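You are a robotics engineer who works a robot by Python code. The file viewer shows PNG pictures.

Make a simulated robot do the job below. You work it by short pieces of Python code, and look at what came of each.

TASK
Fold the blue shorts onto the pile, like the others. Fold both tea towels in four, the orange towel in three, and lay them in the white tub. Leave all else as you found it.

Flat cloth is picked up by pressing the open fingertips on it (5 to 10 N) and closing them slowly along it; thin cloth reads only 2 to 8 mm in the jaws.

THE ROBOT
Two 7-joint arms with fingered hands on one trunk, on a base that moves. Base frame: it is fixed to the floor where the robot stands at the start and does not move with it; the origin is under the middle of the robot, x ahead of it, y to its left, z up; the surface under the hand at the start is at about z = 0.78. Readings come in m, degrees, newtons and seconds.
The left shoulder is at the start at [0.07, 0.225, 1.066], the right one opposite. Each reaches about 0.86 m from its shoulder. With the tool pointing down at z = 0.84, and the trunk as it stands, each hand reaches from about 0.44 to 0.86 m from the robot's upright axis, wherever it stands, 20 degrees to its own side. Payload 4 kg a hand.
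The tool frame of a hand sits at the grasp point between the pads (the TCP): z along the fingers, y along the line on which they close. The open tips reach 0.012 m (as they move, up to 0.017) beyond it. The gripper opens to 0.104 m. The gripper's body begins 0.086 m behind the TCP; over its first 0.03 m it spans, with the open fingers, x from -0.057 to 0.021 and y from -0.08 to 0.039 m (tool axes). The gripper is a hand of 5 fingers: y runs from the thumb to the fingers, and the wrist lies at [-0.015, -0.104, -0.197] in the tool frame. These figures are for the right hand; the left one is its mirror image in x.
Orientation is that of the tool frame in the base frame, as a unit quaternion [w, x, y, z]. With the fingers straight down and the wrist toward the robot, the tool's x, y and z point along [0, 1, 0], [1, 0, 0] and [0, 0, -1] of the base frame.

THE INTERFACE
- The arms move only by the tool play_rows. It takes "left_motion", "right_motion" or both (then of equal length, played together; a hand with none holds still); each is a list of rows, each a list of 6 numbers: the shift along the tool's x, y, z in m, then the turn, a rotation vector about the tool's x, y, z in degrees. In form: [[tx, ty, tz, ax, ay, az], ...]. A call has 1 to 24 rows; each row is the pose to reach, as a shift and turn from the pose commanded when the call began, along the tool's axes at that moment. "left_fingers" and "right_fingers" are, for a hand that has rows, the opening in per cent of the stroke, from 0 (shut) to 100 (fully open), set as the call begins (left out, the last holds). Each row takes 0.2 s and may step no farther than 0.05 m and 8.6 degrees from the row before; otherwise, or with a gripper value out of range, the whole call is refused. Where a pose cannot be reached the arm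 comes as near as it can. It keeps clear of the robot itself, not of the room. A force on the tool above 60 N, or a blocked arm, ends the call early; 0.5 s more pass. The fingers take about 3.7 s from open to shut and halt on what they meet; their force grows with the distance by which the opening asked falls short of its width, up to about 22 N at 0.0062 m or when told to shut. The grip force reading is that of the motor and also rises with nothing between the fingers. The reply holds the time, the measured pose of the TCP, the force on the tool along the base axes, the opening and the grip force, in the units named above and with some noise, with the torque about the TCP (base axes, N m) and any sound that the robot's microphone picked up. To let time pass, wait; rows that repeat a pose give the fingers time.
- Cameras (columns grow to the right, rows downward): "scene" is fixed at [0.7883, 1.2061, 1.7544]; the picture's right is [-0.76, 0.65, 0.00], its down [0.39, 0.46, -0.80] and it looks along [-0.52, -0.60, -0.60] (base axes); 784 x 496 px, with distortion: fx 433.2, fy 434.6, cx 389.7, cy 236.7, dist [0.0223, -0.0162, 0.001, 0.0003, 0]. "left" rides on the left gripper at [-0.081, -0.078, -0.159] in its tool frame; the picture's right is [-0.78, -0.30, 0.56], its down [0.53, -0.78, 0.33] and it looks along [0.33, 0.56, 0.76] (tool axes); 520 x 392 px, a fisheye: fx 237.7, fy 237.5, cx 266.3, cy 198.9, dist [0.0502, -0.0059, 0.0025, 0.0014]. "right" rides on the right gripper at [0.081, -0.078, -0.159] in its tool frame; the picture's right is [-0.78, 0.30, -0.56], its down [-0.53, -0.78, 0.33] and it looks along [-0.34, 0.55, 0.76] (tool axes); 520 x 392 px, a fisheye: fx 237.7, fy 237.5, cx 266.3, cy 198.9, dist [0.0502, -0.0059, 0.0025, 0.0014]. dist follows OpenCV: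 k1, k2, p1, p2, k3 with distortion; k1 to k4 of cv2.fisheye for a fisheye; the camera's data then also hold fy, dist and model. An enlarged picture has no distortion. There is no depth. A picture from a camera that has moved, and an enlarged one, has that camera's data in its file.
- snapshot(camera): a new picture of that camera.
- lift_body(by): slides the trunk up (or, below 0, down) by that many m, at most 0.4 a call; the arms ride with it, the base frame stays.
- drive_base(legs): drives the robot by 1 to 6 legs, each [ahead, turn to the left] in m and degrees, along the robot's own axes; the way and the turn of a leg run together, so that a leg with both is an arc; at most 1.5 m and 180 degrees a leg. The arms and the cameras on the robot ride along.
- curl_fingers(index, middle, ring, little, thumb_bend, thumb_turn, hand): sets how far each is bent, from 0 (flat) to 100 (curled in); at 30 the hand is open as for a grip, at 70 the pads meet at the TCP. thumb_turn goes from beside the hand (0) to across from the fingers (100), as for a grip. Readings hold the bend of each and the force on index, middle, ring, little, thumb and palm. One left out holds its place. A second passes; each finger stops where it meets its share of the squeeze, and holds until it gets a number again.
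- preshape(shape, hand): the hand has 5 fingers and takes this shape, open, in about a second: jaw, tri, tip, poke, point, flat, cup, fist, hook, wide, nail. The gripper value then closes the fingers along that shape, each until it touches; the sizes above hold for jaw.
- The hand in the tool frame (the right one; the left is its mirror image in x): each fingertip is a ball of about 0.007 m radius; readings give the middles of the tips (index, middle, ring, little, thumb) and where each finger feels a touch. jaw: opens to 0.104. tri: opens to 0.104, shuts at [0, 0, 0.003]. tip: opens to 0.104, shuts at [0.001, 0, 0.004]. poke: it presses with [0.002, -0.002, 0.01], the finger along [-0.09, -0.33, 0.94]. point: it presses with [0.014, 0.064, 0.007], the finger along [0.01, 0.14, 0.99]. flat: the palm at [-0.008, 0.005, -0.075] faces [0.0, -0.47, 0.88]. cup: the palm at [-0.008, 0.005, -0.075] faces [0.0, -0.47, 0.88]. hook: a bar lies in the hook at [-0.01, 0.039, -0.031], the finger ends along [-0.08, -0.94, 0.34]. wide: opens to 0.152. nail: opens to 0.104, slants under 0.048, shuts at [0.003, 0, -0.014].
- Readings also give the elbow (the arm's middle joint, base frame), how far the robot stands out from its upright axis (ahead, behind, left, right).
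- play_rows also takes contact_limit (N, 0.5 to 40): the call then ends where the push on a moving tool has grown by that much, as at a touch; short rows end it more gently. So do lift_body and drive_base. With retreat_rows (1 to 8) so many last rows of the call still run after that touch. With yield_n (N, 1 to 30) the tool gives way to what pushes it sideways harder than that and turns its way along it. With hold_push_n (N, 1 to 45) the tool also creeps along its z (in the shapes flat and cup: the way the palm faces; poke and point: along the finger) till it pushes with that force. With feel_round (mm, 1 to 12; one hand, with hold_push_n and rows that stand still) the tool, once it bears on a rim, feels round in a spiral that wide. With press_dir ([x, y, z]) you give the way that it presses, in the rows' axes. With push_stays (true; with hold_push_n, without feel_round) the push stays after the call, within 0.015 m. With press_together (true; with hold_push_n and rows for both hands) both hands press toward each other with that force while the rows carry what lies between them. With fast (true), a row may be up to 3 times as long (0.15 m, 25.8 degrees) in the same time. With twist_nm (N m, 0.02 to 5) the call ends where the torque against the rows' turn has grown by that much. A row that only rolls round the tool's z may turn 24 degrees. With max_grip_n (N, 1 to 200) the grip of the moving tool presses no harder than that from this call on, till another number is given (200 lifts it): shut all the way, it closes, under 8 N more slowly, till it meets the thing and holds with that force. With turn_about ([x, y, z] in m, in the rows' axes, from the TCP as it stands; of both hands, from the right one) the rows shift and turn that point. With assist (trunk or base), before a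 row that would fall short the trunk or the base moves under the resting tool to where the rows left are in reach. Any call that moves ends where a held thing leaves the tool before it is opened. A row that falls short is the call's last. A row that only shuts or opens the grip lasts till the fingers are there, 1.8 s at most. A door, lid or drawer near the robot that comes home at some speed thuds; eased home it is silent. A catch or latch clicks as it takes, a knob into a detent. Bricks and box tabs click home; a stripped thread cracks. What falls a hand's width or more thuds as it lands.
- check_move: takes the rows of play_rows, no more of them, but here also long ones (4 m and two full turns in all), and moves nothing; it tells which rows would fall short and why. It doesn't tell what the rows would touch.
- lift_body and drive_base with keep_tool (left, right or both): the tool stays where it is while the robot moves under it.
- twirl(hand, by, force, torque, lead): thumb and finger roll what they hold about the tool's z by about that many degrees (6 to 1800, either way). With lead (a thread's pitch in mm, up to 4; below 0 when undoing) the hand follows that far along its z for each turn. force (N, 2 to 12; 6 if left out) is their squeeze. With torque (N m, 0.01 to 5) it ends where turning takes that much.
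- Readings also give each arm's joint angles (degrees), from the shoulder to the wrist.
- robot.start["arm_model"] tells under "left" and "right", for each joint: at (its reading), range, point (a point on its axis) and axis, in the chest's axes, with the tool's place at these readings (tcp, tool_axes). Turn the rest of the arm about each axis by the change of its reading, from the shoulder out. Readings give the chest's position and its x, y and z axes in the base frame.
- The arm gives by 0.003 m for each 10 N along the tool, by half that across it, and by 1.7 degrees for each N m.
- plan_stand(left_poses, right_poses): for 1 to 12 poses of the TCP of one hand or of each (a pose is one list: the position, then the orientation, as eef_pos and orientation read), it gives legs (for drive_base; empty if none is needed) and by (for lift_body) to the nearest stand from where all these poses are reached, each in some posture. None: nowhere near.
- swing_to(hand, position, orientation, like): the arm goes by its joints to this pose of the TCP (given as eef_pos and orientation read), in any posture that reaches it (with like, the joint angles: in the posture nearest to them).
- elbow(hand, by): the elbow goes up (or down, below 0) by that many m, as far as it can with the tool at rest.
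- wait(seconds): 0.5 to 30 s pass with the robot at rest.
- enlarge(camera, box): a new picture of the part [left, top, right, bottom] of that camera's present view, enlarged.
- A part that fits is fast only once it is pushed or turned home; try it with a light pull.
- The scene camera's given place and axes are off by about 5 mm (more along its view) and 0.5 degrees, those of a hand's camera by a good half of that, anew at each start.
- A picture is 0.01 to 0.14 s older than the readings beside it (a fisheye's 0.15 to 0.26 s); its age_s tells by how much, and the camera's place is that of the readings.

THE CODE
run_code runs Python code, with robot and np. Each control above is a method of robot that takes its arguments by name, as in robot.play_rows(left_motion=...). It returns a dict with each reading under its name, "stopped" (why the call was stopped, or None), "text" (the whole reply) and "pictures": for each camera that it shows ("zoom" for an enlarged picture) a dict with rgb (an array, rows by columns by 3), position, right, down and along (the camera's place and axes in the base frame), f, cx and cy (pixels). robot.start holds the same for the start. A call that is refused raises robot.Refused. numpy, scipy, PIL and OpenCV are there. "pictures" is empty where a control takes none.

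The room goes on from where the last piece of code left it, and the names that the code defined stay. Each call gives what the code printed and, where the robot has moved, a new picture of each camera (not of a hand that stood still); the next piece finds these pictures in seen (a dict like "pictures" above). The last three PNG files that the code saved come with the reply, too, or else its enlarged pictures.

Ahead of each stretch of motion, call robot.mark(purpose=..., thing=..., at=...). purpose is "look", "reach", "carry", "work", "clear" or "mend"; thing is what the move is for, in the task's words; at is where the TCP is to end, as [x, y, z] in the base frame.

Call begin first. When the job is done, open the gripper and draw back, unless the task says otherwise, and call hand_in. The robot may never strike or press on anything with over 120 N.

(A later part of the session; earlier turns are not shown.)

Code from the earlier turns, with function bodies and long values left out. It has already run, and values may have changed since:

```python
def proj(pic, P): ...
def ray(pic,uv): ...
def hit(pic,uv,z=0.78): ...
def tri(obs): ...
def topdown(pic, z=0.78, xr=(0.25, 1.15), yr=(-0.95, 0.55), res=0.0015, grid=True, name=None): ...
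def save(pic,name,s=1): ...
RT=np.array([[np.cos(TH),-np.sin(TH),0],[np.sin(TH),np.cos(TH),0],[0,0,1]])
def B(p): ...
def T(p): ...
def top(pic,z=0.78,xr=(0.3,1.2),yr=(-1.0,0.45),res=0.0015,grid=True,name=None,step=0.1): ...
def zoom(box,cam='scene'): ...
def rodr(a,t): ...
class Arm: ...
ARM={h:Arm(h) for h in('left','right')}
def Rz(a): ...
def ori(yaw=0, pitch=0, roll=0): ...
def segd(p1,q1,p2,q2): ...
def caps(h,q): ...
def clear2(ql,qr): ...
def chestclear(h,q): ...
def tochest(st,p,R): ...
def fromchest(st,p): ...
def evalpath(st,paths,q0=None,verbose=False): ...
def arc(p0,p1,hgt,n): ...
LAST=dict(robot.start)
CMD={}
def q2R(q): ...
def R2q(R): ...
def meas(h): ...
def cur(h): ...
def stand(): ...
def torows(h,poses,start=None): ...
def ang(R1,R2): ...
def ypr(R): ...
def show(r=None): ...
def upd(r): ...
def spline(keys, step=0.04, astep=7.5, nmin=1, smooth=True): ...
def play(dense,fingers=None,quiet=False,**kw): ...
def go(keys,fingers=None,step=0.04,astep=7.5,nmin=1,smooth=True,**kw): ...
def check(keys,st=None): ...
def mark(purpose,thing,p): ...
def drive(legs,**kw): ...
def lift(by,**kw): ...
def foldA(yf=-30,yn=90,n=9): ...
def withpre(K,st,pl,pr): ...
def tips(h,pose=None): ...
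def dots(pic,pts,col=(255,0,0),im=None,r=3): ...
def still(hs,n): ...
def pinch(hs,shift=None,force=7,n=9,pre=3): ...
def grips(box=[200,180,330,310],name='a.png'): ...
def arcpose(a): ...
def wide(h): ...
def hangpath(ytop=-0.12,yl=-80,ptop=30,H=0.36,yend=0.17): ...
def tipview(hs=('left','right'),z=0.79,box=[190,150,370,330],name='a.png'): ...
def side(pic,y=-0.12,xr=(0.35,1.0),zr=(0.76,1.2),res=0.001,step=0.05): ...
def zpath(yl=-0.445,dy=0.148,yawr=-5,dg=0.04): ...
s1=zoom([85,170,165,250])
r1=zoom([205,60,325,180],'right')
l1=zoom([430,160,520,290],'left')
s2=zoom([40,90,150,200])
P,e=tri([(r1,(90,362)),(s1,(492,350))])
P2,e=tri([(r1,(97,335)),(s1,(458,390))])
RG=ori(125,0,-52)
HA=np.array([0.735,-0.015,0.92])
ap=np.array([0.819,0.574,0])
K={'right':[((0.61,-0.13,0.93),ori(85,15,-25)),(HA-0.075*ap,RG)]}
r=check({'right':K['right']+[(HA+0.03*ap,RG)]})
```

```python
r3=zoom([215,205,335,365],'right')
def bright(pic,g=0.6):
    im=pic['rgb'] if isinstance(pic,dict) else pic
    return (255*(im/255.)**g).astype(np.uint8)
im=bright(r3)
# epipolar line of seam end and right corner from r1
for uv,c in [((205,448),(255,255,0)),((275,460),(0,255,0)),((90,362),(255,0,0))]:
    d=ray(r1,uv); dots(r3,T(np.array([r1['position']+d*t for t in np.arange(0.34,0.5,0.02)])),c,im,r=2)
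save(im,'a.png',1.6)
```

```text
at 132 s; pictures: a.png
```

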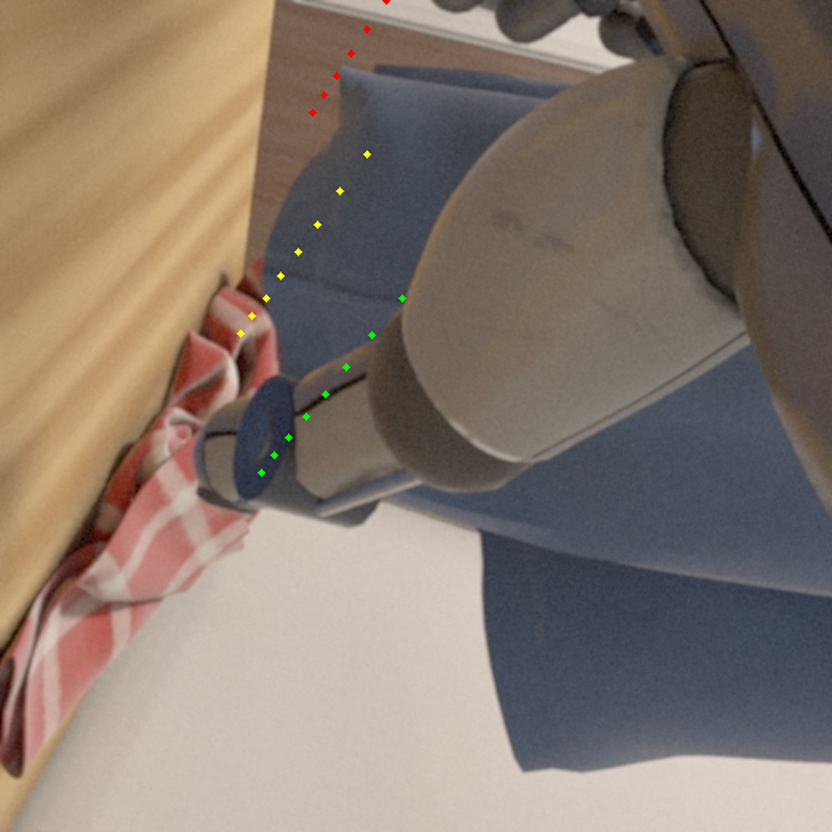

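```python
CMD.clear()
RG=ori(143,0,-50); ap=np.array([np.cos(np.radians(53)),np.sin(np.radians(53)),0]); HA=np.array([0.733,-0.014,0.925])
K={'right':[(HA-0.04*ap,RG),(HA+0.028*ap,RG)]}
r=check(K)
if 'every row is in reach' in r:
    go(K,fingers={'right':95},step=0.02,quiet=True)
    play(still(('right',),3),fingers={'right':0})
    r2=zoom([170,140,350,340],'right'); save(bright(r2),'a.png',1.5)
    s1b=zoom([85,160,185,250]); save(s1b,'b.png')
```

```text
every row is in reach : 
left p [0.741  0.039  1.3294] ypr [-65.   14.8  44.9] F [3.7 1.  0.8] w 0.0 gf 22.1 ff [0.1, 0.0, 0.1, 0.0, 0.0, 0.1] q [-8, 142, 60, 101, 102, -63, 6] elb [0.49 0.39 1.34]
right p [0.7494 0.0079 0.9251] ypr [143.1   0.  -49.8] F [ 1.1 -0.4  0. ] w 0.0 gf 22.0 ff [0.1, 0.0, 0.0, 0.0, 0.0, 0.0] q [72, 7, -63, 72, 116, -77, -123] elb [ 0.49 -0.33  0.98]
stand [  0.227   0.046 -21.659   1.071] t 139.0
at 139 s; pictures: scene, right, a.png, b.png
```

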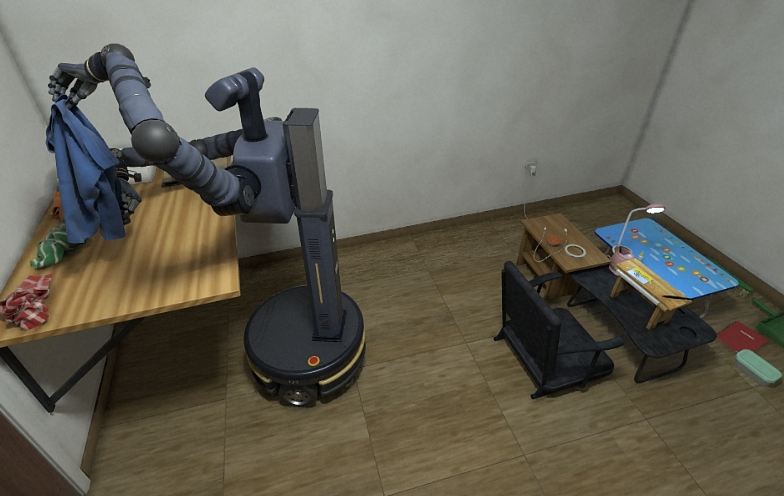

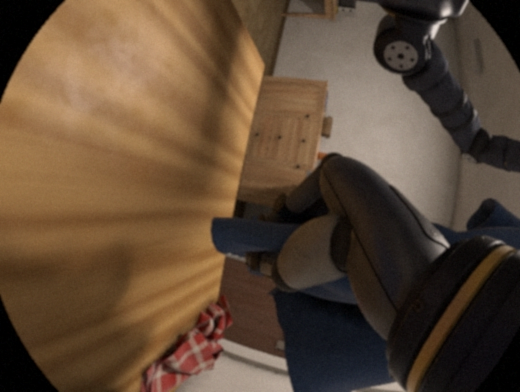

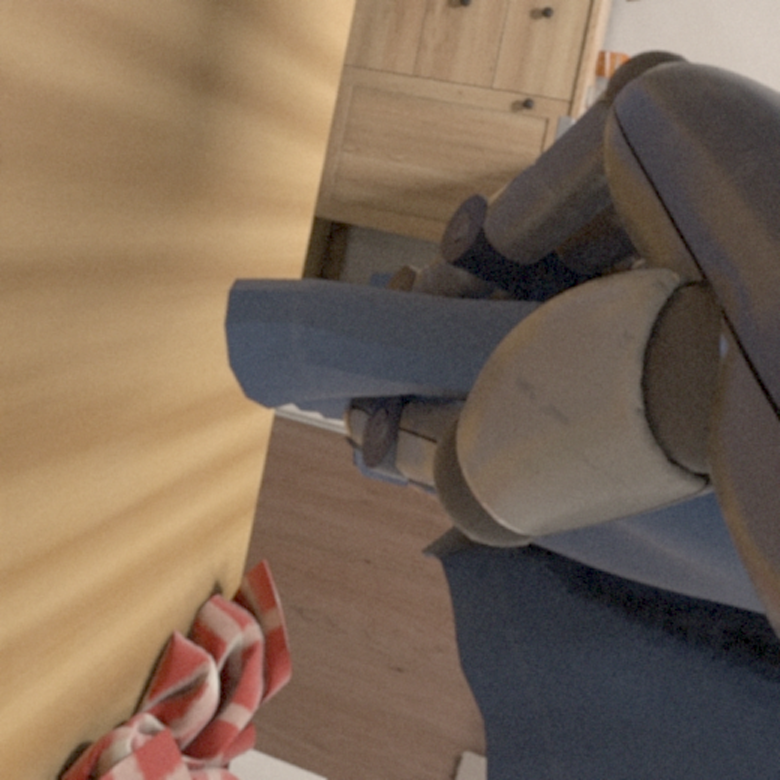

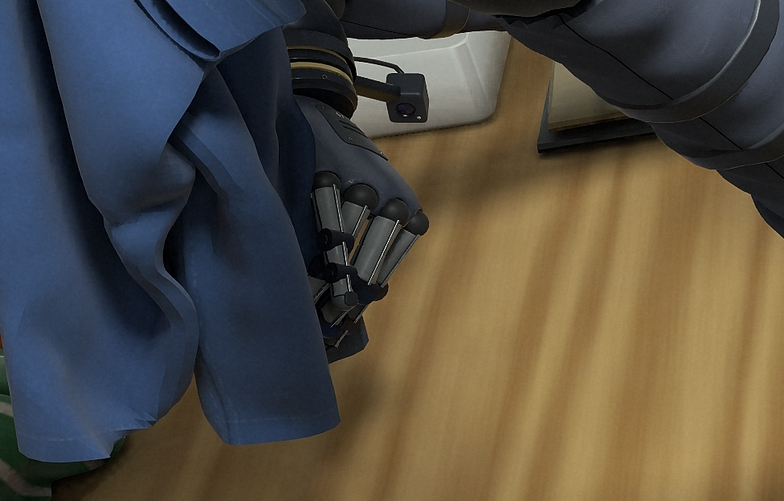

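```python
CMD.clear()
K={'left':[((0.77,0.05,1.33),ori(-65,15,40)),((0.83,0.07,1.32),ori(-65,18,35))],
   'right':[((0.64,-0.10,1.04),ori(115,5,-35)),((0.56,-0.17,1.25),ori(95,20,-15))]}
r=check(K)
if 'every row is in reach' in r:
    mark('mend','blue shorts',K['right'][-1][0])
    go(K,step=0.035)
    save(zoom([20,60,240,280]),'a.png')
    play(still(('left',),12),fingers={'left':0},max_grip_n=1.5)
    save(zoom([20,60,240,280]),'b.png')
    save(np.hstack([bright(zoom([200,120,460,380],'left'),0.7),bright(zoom([120,120,380,380],'right'),0.7)]),'c.png')
```

```text
every row is in reach : 
left p [0.8297 0.0697 1.3207] ypr [-65.1  17.8  35.2] F [ 1.  -0.8  0.7] w 0.0 gf 21.9 ff [0.0, 0.0, 0.1, 0.0, 0.0, 0.0] q [-18, 136, 59, 88, 107, -58, -7] elb [0.54 0.4  1.3 ]
right p [ 0.5587 -0.1702  1.25  ] ypr [ 94.8  19.8 -15.1] F [1.  0.7 0.1] w 0.0 gf 21.7 ff [0.0, 0.0, 0.1, 0.1, 0.0, 0.1] q [106, 38, -50, 89, 140, -87, -40] elb [ 0.38 -0.46  1.16]
stand [  0.226   0.046 -21.655   1.072] t 142.3
left p [0.8296 0.0703 1.3207] ypr [-64.9  17.8  35.3] F [ 0.9 -1.8 -0.3] w 0.0 gf 1.5 ff [0.1, 0.0, 0.1, 0.0, 0.0, 0.1] q [-18, 136, 59, 88, 107, -58, -7] elb [0.54 0.4  1.3 ]
right p [ 0.5595 -0.1702  1.2492] ypr [ 94.8  19.8 -15.1] F [0.7 0.4 0.2] w 0.0 gf 21.3 ff [0.1, 0.1, 0.0, 0.0, 0.1, 0.0] q [106, 38, -50, 89, 140, -87, -41] elb [ 0.38 -0.46  1.16]
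stand [  0.227   0.046 -21.659   1.072] t 145.2
at 146 s; pictures: scene, right, left, a.png, b.png, c.png
```

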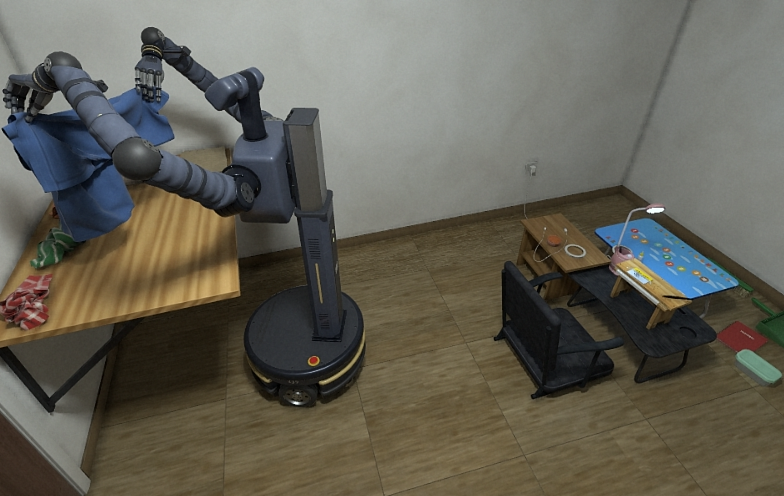

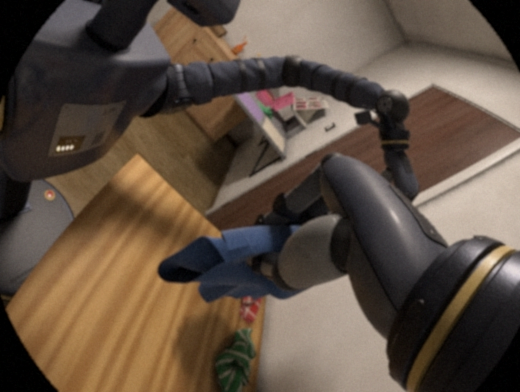

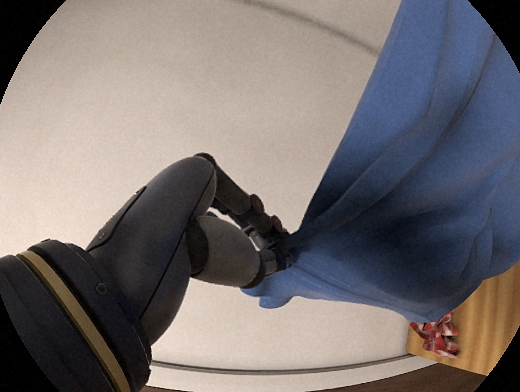

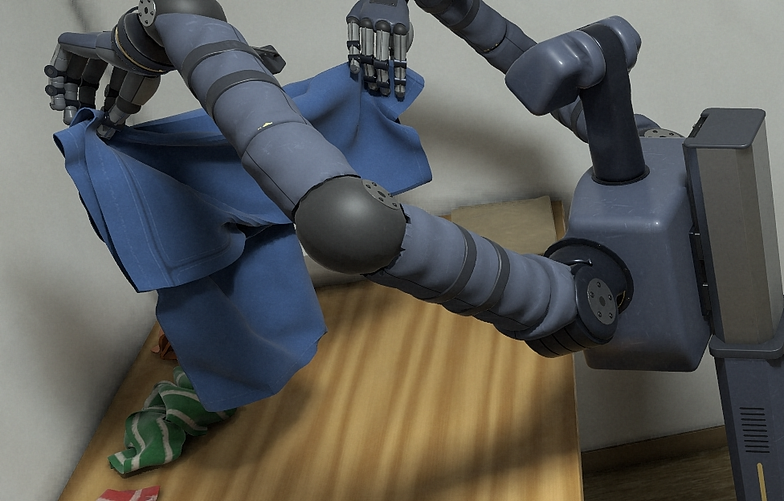

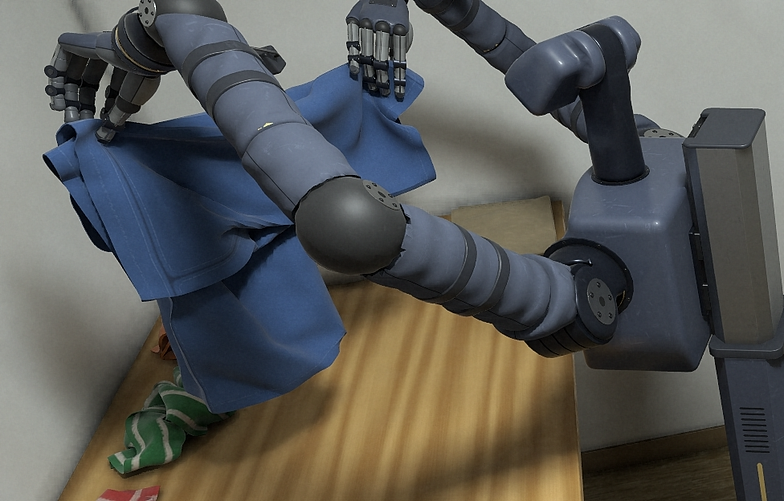

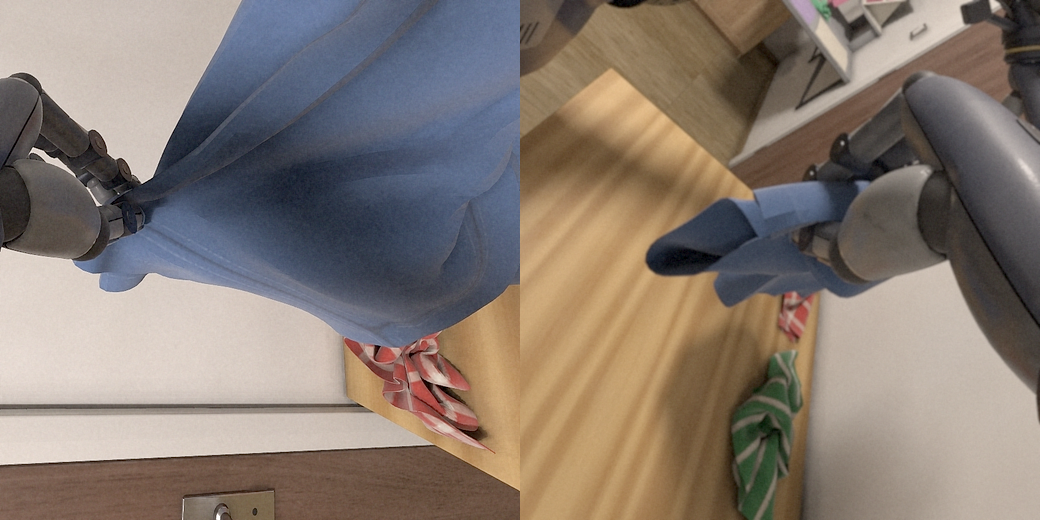

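```python
save(zoom([0,70,110,200]),'a.png')
play(still(('left',),8),fingers={'left':0},max_grip_n=1.0)
save(zoom([0,70,110,200]),'b.png')
```

```text
left p [0.8297 0.0703 1.3207] ypr [-64.9  17.8  35.3] F [ 0.9 -1.8 -0.3] w 0.0 gf 0.8 ff [0.0, 0.0, 0.1, 0.1, 0.0, 0.0] q [-18, 136, 59, 88, 107, -58, -7] elb [0.54 0.4  1.3 ]
right p [ 0.5595 -0.1702  1.2491] ypr [ 94.8  19.8 -15.1] F [0.7 0.5 0.2] w 0.0 gf 21.6 ff [0.1, 0.0, 0.0, 0.0, 0.1, 0.1] q [106, 38, -50, 89, 140, -87, -41] elb [ 0.38 -0.46  1.16]
stand [  0.227   0.046 -21.659   1.072] t 148.1
at 148 s; pictures: scene, a.png, b.png
```

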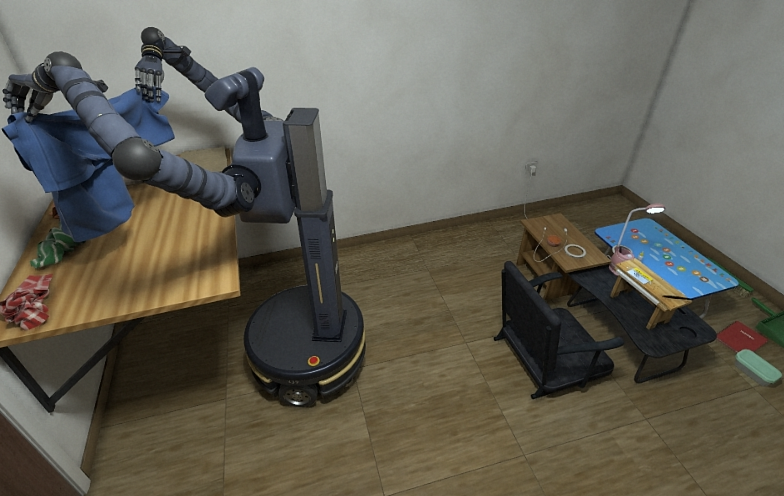

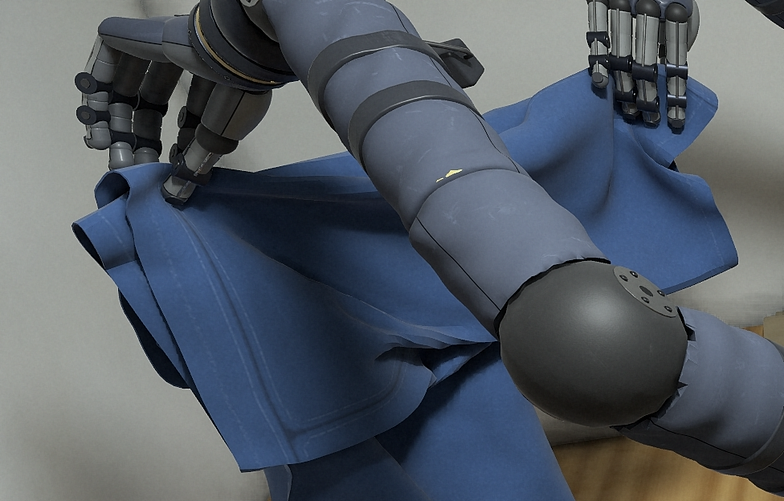

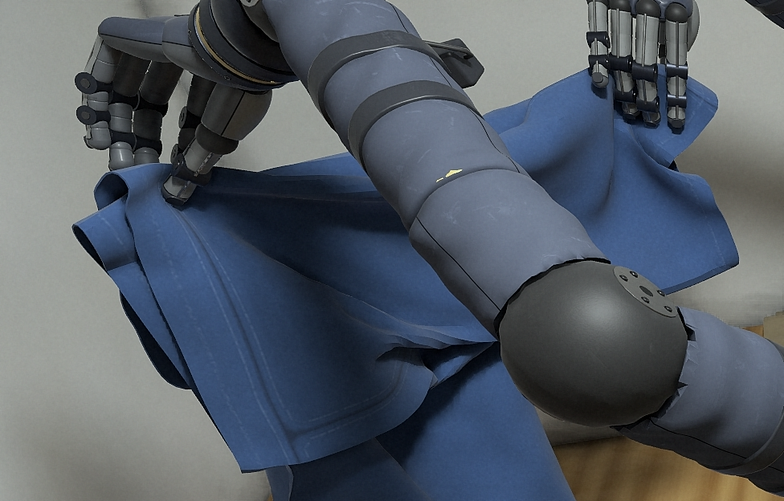

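```python
CMD.clear()
K={'left':[((0.80,0.08,1.17),ori(-40,10,0)),((0.71,0.03,1.01),ori(-15,5,-45))],
   'right':[((0.62,-0.13,1.35),ori(80,35,0)),((0.67,-0.05,1.40),ori(60,50,15))]}
r=check(K)
if 'every row is in reach' in r:
    mark('mend','blue shorts',K['left'][-1][0])
    play(spline(K,0.035,7),fingers={'left':0},max_grip_n=200)
    save(zoom([40,50,240,290]),'a.png')
    save(np.hstack([bright(zoom([170,120,430,380],'left'),0.7),bright(zoom([120,120,380,380],'right'),0.7)]),'c.png')
```

```text
every row is in reach : 
left p [0.709  0.0276 1.0111] ypr [-15.3   5.2 -45.7] F [1.5 0.5 1.5] w 0.0 gf 21.9 ff [0.1, 0.1, 0.0, 0.0, 0.0, 0.0] q [-28, 105, 36, 137, 70, -31, 96] elb [0.55 0.5  1.15]
right p [ 0.6702 -0.0494  1.3992] ypr [59.9 50.3 15.4] F [ 2.   0.3 -4.3] w 0.0 gf 21.7 ff [0.0, 0.0, 0.0, 0.0, 0.0, 0.0] q [113, 18, -54, 66, 140, -58, -17] elb [ 0.44 -0.37  1.21]
stand [  0.227   0.046 -21.659   1.072] t 151.3
at 152 s; pictures: scene, right, left, a.png, c.png
```

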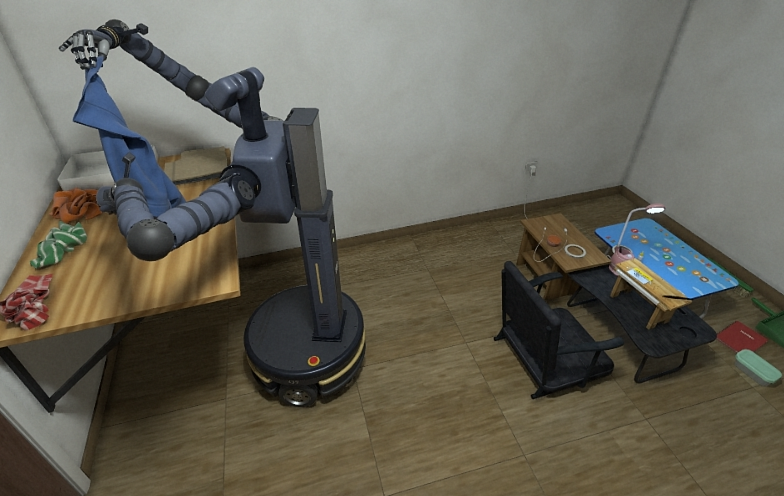

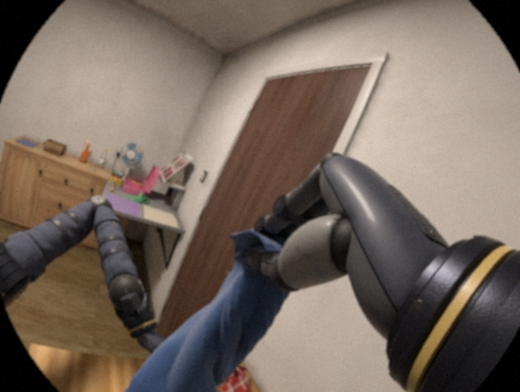

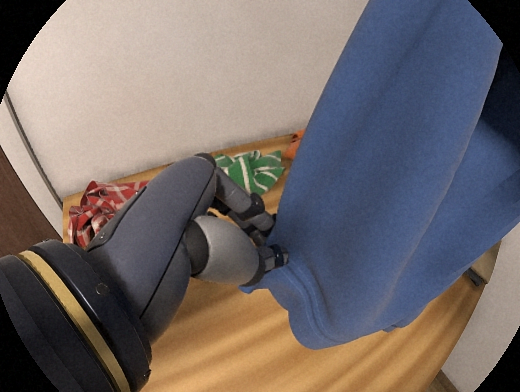

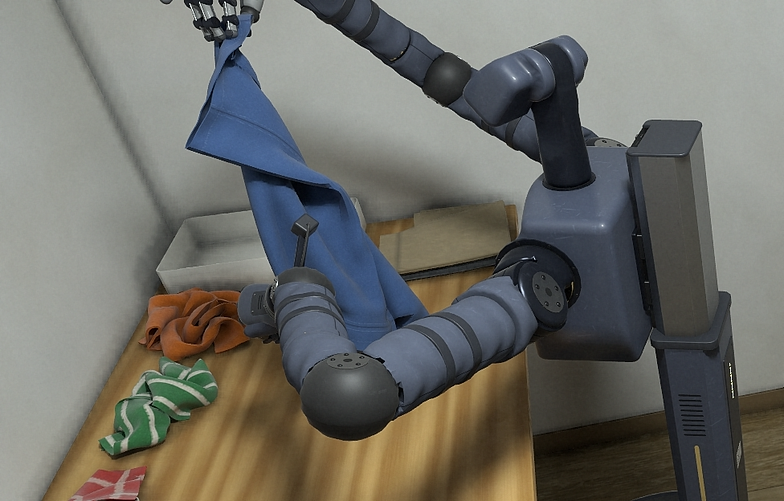

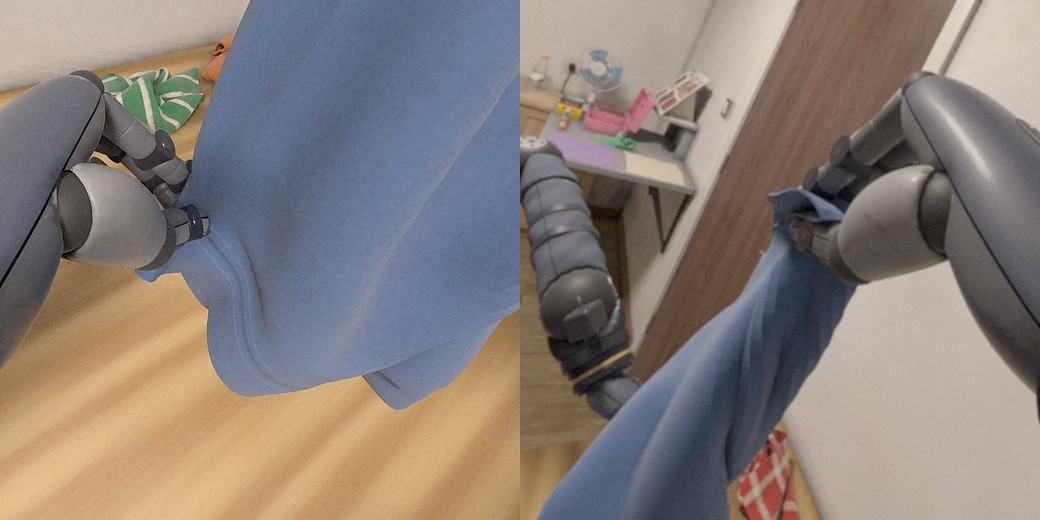

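```python
play(still(('left',),6),fingers={'left':45})
save(zoom([60,120,220,280]),'a.png')
l2=zoom([170,120,430,380],'left'); save(dots(l2,tips('left'),im=bright(l2,0.8)),'c.png',1.5)
```

```text
left p [0.7089 0.0271 1.0112] ypr [-15.3   5.1 -45.8] F [ 1.8  0.9 -2.4] w 0.0469 gf 0.1 ff [0.0, 0.1, 0.1, 0.1, 0.0, 0.0] q [-28, 105, 36, 137, 70, -31, 96] elb [0.55 0.5  1.15]
right p [ 0.6699 -0.0503  1.4005] ypr [59.9 50.3 15.4] F [ 1.9 -0.4 -1.2] w 0.0 gf 21.8 ff [0.1, 0.0, 0.0, 0.0, 0.0, 0.1] q [113, 18, -54, 66, 140, -58, -17] elb [ 0.44 -0.37  1.21]
stand [  0.227   0.046 -21.659   1.072] t 156.9
at 158 s; pictures: scene, left, a.png, c.png
```

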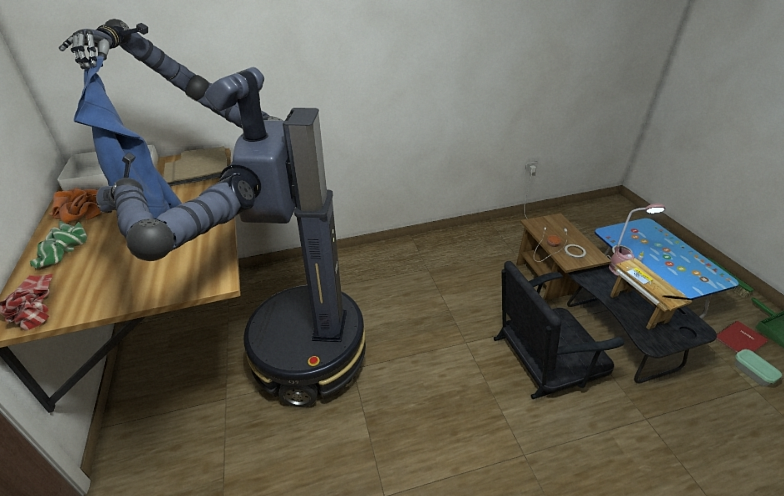

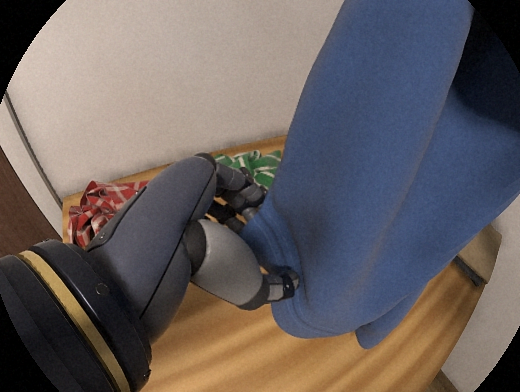

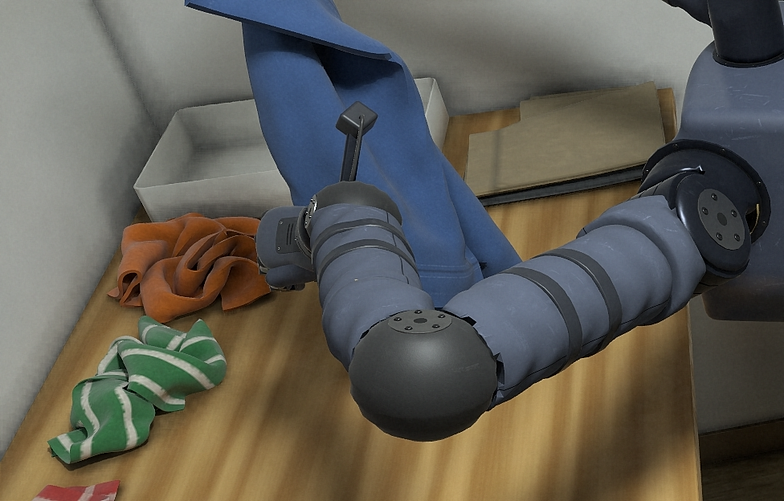

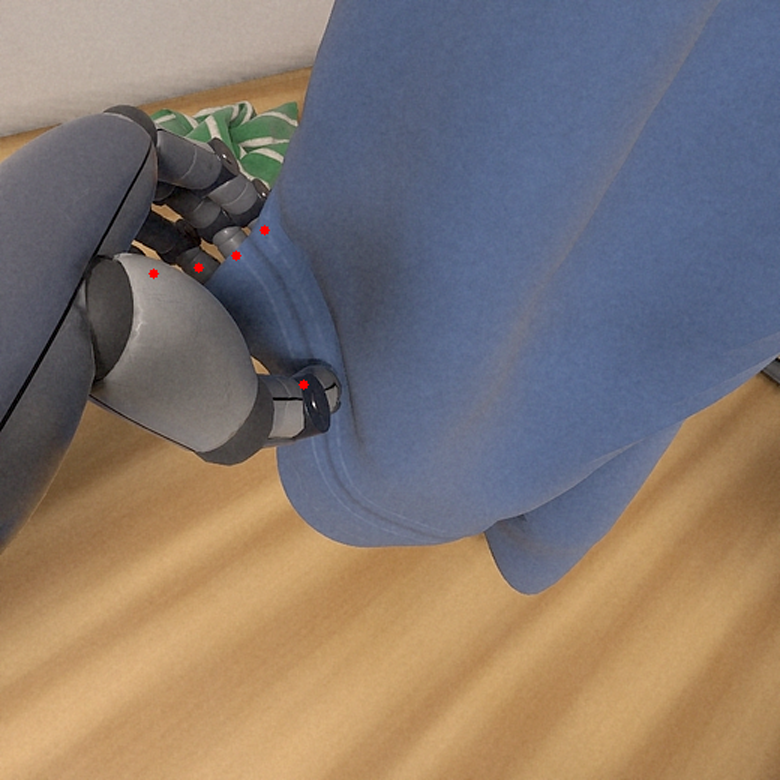

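```python
l3=zoom([200,150,330,330],'left'); r3=zoom([100,270,260,392],'right')
save(np.hstack([bright(l3,0.7),bright(r3,0.7)]),'a.png')
save(zoom([230,100,520,392],'left'),'b.png',1.5)
save(zoom([90,160,200,260]),'c.png')
```

```text
at 160 s; pictures: a.png, b.png, c.png
```

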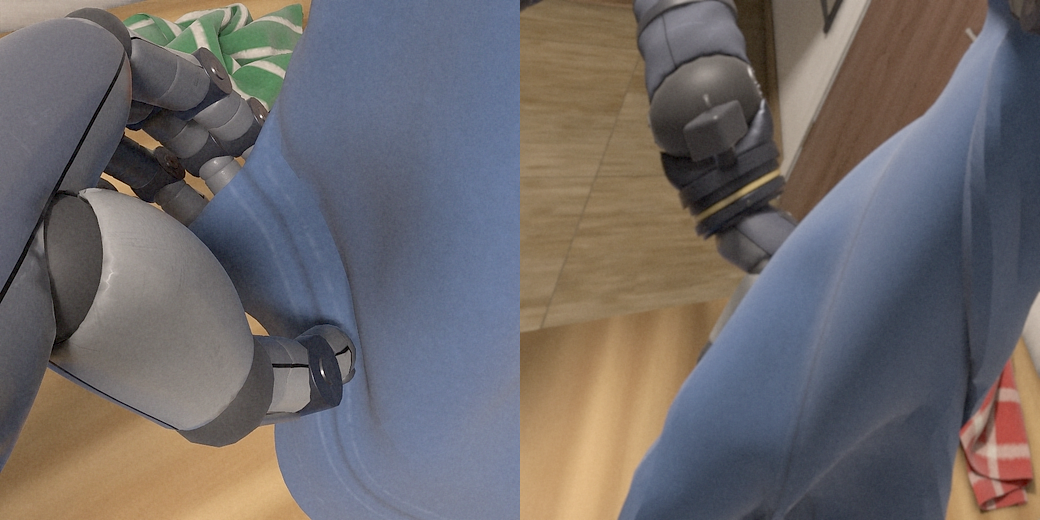

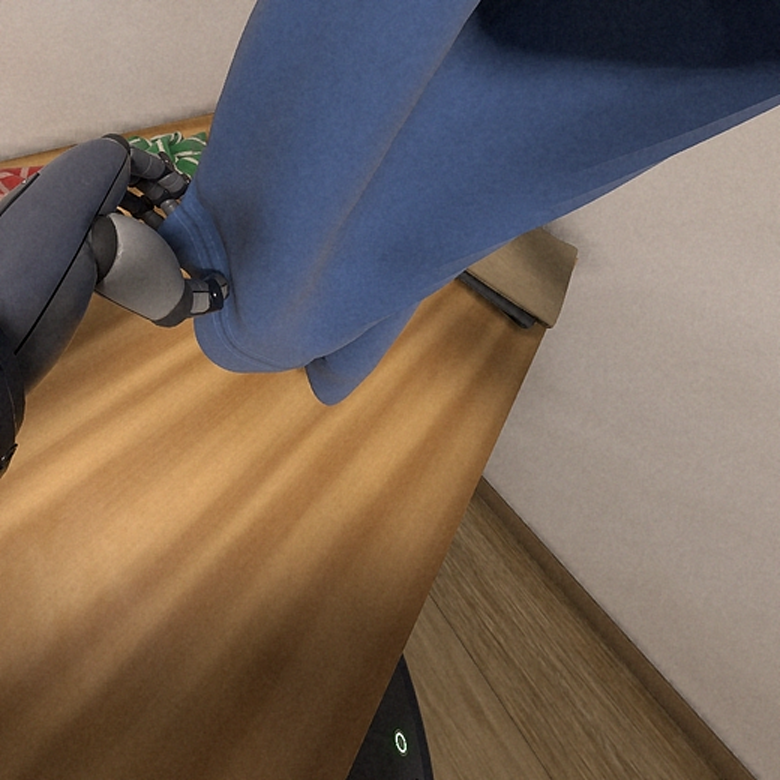

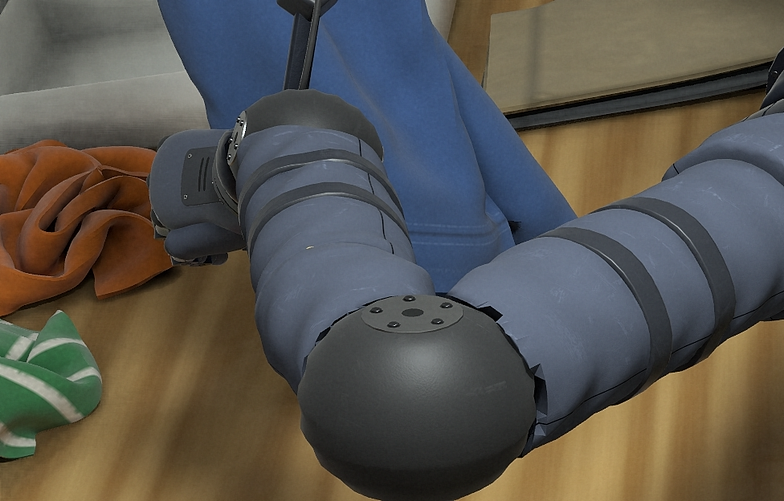

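```python
CMD.clear()
pl,Rl=cur('left')
go({'left':[(pl+Rl@np.array([0.004,0.012,0.0]),Rl)]},fingers={'left':0},nmin=9)
save(bright(zoom([200,150,330,330],'left'),0.7),'a.png')
K={'left':[((0.79,0.08,1.17),ori(-40,10,-15)),((0.84,0.10,1.34),ori(-65,20,10))],
   'right':[((0.62,-0.12,1.36),ori(80,40,5)),((0.54,-0.14,1.34),ori(100,30,0))]}
r=check(K)
if 'every row is in reach' in r:
    go(K,step=0.035)
    save(zoom([0,40,240,290]),'b.png')
```

```text
left p [0.7224 0.0276 1.0079] ypr [-15.4   5.1 -45.3] F [ 0.7 -0.1 -2.4] w 0.0 gf 21.8 ff [0.0, 0.1, 0.0, 0.0, 0.0, 0.0] q [-29, 107, 35, 135, 71, -29, 94] elb [0.55 0.5  1.16]
right p [ 0.67   -0.0503  1.4005] ypr [59.9 50.3 15.4] F [ 1.9 -0.3 -1.4] w 0.0 gf 22.4 ff [0.0, 0.1, 0.0, 0.1, 0.0, 0.1] q [113, 18, -54, 66, 140, -58, -17] elb [ 0.44 -0.37  1.21]
stand [  0.227   0.046 -21.659   1.072] t 162.1
every row is in reach : 
left p [0.8401 0.0984 1.3395] ypr [-65.   19.7  10.7] F [ 3.1 -0.5 -1.7] w 0.0 gf 21.6 ff [0.1, 0.0, 0.0, 0.0, 0.1, 0.0] q [-26, 136, 64, 65, 133, -71, -22] elb [0.56 0.39 1.29]
right p [ 0.5394 -0.1409  1.3402] ypr [99.9 29.9 -0.2] F [ 0.4  1.  -0.7] w 0.0 gf 21.9 ff [0.1, 0.0, 0.1, 0.1, 0.1, 0.0] q [111, 22, -43, 66, 149, -98, -31] elb [ 0.43 -0.4   1.2 ]
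stand [  0.226   0.046 -21.663   1.072] t 165.2
at 165 s; pictures: scene, right, left, a.png, b.png
```

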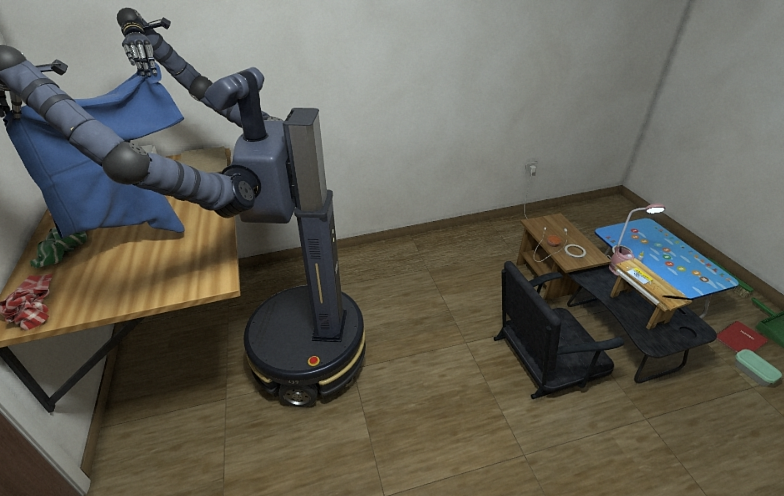

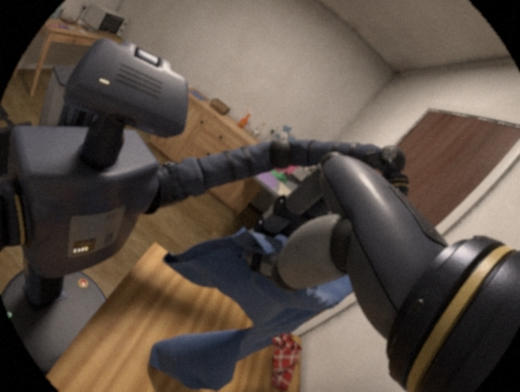

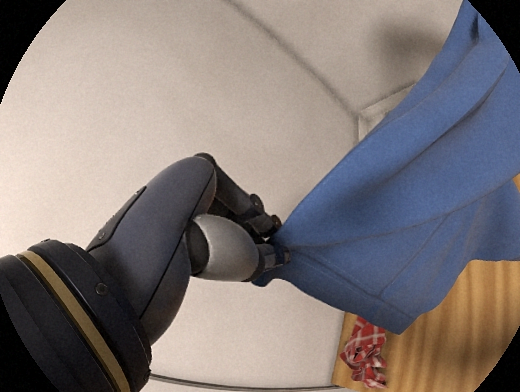

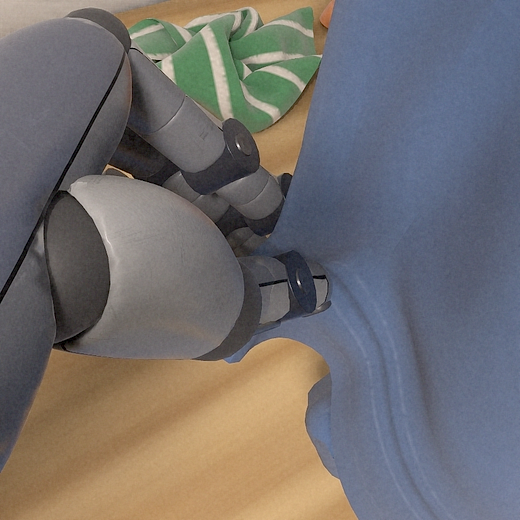

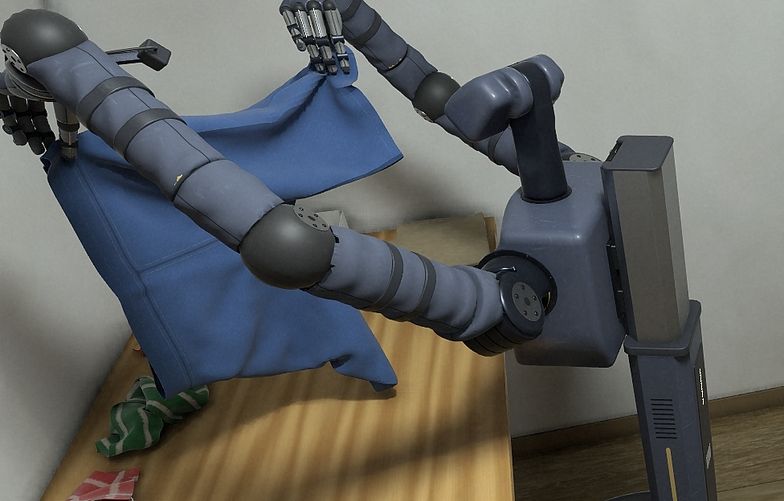

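```python
CMD.clear()
K={'left':[((0.865,-0.19,1.26),ori(-70,35,10)),((0.87,-0.21,1.18),ori(-72,38,8)),((0.875,-0.02,0.985),ori(-80,38,5)),((0.878,0.15,0.825),ori(-85,35,0))],
   'right':[((0.48,-0.27,1.37),ori(92,28,0)),((0.48,-0.28,1.29),ori(90,20,0)),((0.48,0.0,1.05),ori(90,5,0)),((0.482,0.255,0.82),ori(90,-8,0))]}
r=check(K,(0.17,0.069,-21.7,1.072))
if 'every row is in reach' in r:
    mark('mend','blue shorts',K['right'][-1][0])
    drive([[-0.06,0]])
    go({h:K[h][:2] for h in K},step=0.035)
    save(zoom([20,60,260,290]),'b.png')
```

```text
left hand would fall short : row 1, 2, 3, 4 (row 1: joint 2 at its end (1 is at the shoulder); short by 0.145 m and 7.0 degrees; another posture of the arm reaches the last pose; with assist the robot looks for a place from which the rows are in reach)
right hand would fall short : row 1, 4 (row 1: joint 5, 6 at its end (1 is at the shoulder); short by 0.015 m and 1.0 degrees; no clear posture reaches the last pose from here; it does with the base -0.1 m ahead and 0.0 to the left; it does with the tool turned by [14.0, 6.0, -2.0] degrees about the base axes; with assist the robot looks for a place from which the rows are in reach)
at 168 s; pictures: scene
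```

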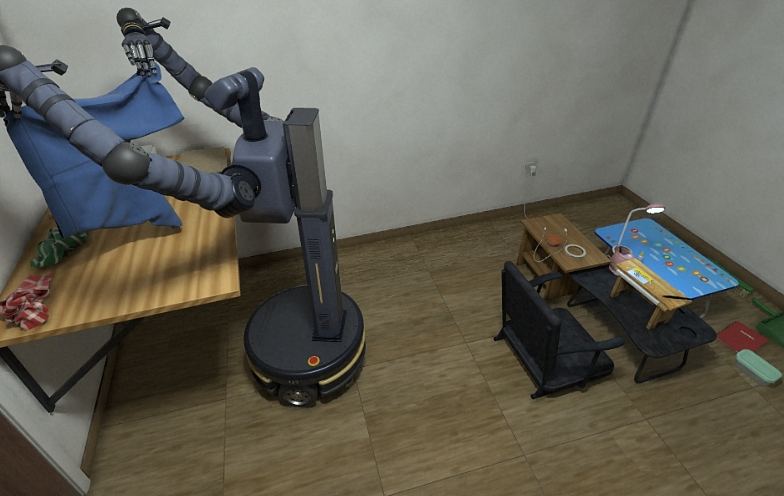

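```python
def qnow(): return {h:np.array(LAST[h+'_joint angles'],float) for h in ARM}
def lay(y0=-0.17,xr=0.49,ye=0.23):
    return {'left':[((0.865,y0+0.02,1.25),ori(-75,38,10)),((0.87,y0,1.18),ori(-78,40,8)),((0.875,y0+0.17,0.99),ori(-82,40,5)),((0.878,ye-0.09,0.83),ori(-85,35,0))],
   'right':[((xr,y0-0.08,1.35),ori(85,36,0)),((xr,y0-0.09,1.28),ori(88,28,0)),((xr,y0+0.17,1.05),ori(90,10,0)),((xr,ye,0.82),ori(90,2,0))]}
for st in [(0.17,0.069,-21.7,1.072),(0.19,0.06,-21.7,1.072),(0.18,0.07,-30,1.072),(0.19,0.09,-33,1.072)]:
    for y0 in (-0.12,-0.18):
        print(st,y0); check(lay(y0),st)
```

```text
(0.17, 0.069, -21.7, 1.072) -0.12
left hand would fall short : row 1, 3, 4 (row 1: joint 2 at its end (1 is at the shoulder); short by 0.005 m and 0.0 degrees; another posture of the arm reaches the last pose; with assist the robot looks for a place from which the rows are in reach)
(0.17, 0.069, -21.7, 1.072) -0.18
left hand would fall short : row 1, 2, 3, 4 (row 1: joint 2 at its end (1 is at the shoulder); short by 0.088 m and 6.0 degrees; another posture of the arm reaches the last pose; with assist the robot looks for a place from which the rows are in reach)
(0.19, 0.06, -21.7, 1.072) -0.12
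left hand would fall short : row 3, 4 (row 3: joint 1, 5 at its end (1 is at the shoulder); short by 0.11 m and 3.0 degrees; another posture of the arm reaches the last pose; with assist the robot looks for a place from which the rows are in reach)
(0.19, 0.06, -21.7, 1.072) -0.18
left hand would fall short : row 1, 2, 3, 4 (row 1: joint 2 at its end (1 is at the shoulder); short by 0.06 m and 4.0 degrees; another posture of the arm reaches the last pose; with assist the robot looks for a place from which the rows are in reach)
(0.18, 0.07, -30, 1.072) -0.12
left hand would fall short : row 3, 4 (row 3: joint 1, 5 at its end (1 is at the shoulder); short by 0.048 m and 2.0 degrees; another posture of the arm reaches the last pose; with assist the robot looks for a place from which the rows are in reach)
right hand would fall short : row 4 (row 4: the arm would meet the robot's body; short by 0.003 m and 0.0 degrees; no clear posture reaches the last pose from here; it does with the base -0.1 m ahead and 0.0 to the left; it does with the tool turned by [13.0, 8.0, 0.0] degrees about the base axes; with assist the robot looks for a place from which the rows are in reach)
(0.18, 0.07, -30, 1.072) -0.18
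left hand would fall short : row 3, 4 (row 3: joint 1, 5 at its end (1 is at the shoulder); short by 0.062 m and 2.0 degrees; another posture of the arm reaches the last pose; with assist the robot looks for a place from which the rows are in reach)
right hand would fall short : row 4 (row 4: the arm would meet the robot's body; short by 0.003 m and 0.0 degrees; no clear posture reaches the last pose from here; it does with the base -0.1 m ahead and 0.0 to the left; it does with the tool turned by [13.0, 8.0, 0.0] degrees about the base axes; with assist the robot looks for a place from which the rows are in reach)
(0.19, 0.09, -33, 1.072) -0.12
left hand would fall short : row 3, 4 (row 3: joint 1, 5 at its end (1 is at the shoulder); short by 0.013 m and 1.0 degrees; another posture of the arm reaches the last pose; with assist the robot looks for a place from which the rows are in reach)
(0.19, 0.09, -33, 1.072) -0.18
left hand would fall short : row 3, 4 (row 3: joint 1, 5 at its end (1 is at the shoulder); short by 0.034 m and 1.0 degrees; another posture of the arm reaches the last pose; with assist the robot looks for a place from which the rows are in reach)
at 171 s; pictures: scene
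```

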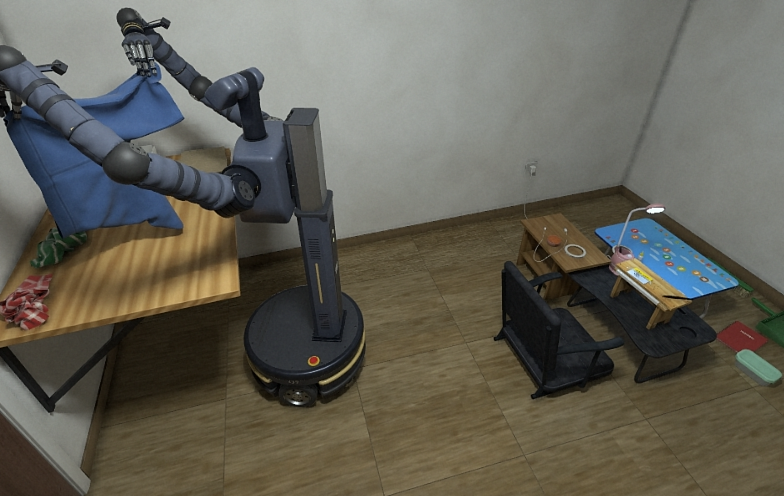

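```python
st=stand(); q0=qnow()['left']; pr=meas('right')[0]
def tcpT(h,q,st=None):
    st=st or stand(); p,R,pts,_=ARM[h].fk(q,True); return fromchest(st,p),Rz(st[2])@R,fromchest(st,pts[3])
print(tcpT('left',q0)[0],meas('left')[0])
best=[]
rng=np.random.default_rng(0)
for i in range(400):
    p=np.array([rng.uniform(0.72,0.86),rng.uniform(0.02,0.15),rng.uniform(1.2,1.34)]); R=ori(rng.uniform(-80,-50),rng.uniform(20,55),rng.uniform(0,30))
    pc,Rc=tochest(st,p,R); seed=np.array([rng.uniform(10,90),rng.uniform(50,80),rng.uniform(-40,20),100,120,-60,-20])
    q,e=ARM['left'].ik(pc,Rc,seed,60)
    if e>1e-3 or q[1]>80: continue
    P=np.array([tcpT('left',q0+(q-q0)*t,st)[0] for t in np.linspace(0,1,15)])
    best.append((np.linalg.norm(P-pr,axis=1).max(),P[:,2].min(),p,R,q,P))
best.sort(key=lambda b:b[0])
for b in best[:8]: print(round(b[0],3),round(b[1],3),b[2],ypr(b[3]),b[4].round(0))
print(best[0][5])
```

```text
[0.8397 0.0991 1.3396] [0.8401 0.0984 1.3395]
0.502 1.234 [0.7373 0.1302 1.2361] [-72.6  47.   22.7] [ 58.  78.  -3. 125.  94. -55.   4.]
0.503 1.238 [0.7378 0.1144 1.2392] [-74.3  50.2  16.9] [ 60.  79.  -9. 122. 103. -48.  -0.]
0.505 1.235 [0.721  0.1234 1.2353] [-67.8  44.4   0.7] [ 69.  78. -15. 116. 114. -58.   0.]
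0.525 1.264 [0.7312 0.1218 1.2801] [-77.7  54.2   3.3] [ 67.  67.  -8. 108. 117. -60.  -8.]
0.527 1.205 [0.7293 0.1294 1.2093] [-69.7  35.1  29. ] [ 79.  76. -22. 129.  87. -69.   9.]
0.53 1.201 [0.7432 0.1249 1.2032] [-68.8  36.6   6.5] [ 68.  72. -14. 115. 104. -69.   0.]
0.53 1.229 [0.7319 0.0784 1.2408] [-64.2  49.9   5.4] [ 73.  71. -20. 123.  91. -54.  17.]
0.531 1.199 [0.7552 0.1491 1.2053] [-76.6  36.8  21.6] [ 59.  67.   1. 117.  98. -74.  -9.]
[[0.8397 0.0991 1.3396]
 [0.8375 0.1394 1.3425]
 [0.8339 0.1767 1.341 ]
 [0.8296 0.2095 1.3352]
 [0.825  0.2369 1.3256]
 [0.8205 0.2576 1.3131]
 [0.8162 0.2711 1.2988]
 [0.8122 0.2768 1.2837]
 [0.8081 0.2746 1.2692]
 [0.8034 0.2648 1.2564]
 [0.7971 0.2478 1.2461]
 [0.7884 0.2246 1.239 ]
 [0.7762 0.1963 1.2352]
 [0.7594 0.1644 1.2344]
 [0.7373 0.1303 1.2361]]
at 171 s; pictures: none, as the robot has not moved
```

```python
qb=best[2][4]
mark('mend','blue shorts',(0.68,0.14,1.235))
drive([[-0.05,0]])
K={'right':[((0.56,0.0,1.33),ori(80,38,0))]}
r=check(K)
if 'every row is in reach' in r:
    go(K,step=0.04,quiet=True)
    p,R,_=tcpT('left',qb)
    r=upd(robot.swing_to(hand='left',position=[float(v) for v in B(p)],orientation=R2q(RT@R),like=[float(v) for v in qb])); CMD.clear(); show(r)
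    for y0 in (-0.18,-0.22): check(lay(y0))
```

```text
left p [0.7951 0.1178 1.3382] ypr [-64.6  19.8  10.5] F [ 1.2 -1.8 -0.8] w 0.0 gf 21.8 ff [0.0, 0.0, 0.0, 0.0, 0.0, 0.1] q [-26, 136, 64, 65, 133, -71, -22] elb [0.52 0.41 1.29]
right p [ 0.4956 -0.1212  1.34  ] ypr [99.9 29.8 -0.1] F [ 1.   1.3 -0.2] w 0.0 gf 22.5 ff [0.0, 0.1, 0.0, 0.0, 0.0, 0.0] q [111, 22, -43, 66, 149, -98, -30] elb [ 0.39 -0.38  1.2 ]
stand [  0.181   0.064 -21.574   1.072] t 172.6
every row is in reach : 
Traceback (most recent call last):
  File "code59", line 10, in <module>
    r=upd(robot.swing_to(hand='left',position=[float(v) for v in B(p)],orientation=R2q(RT@R),like=[float(v) for v in qb])); CMD.clear(); show(r)
          ~~~~~~~~~~~~~~^^^^^^^^^^^^^^^^^^^^^^^^^^^^^^^^^^^^^^^^^^^^^^^^^^^^^^^^^^^^^^^^^^^^^^^^^^^^^^^^^^^^^^^^^^^^^^^^^
Refused: it found no way there; nothing moved
at 174 s; pictures: scene, right, left
```

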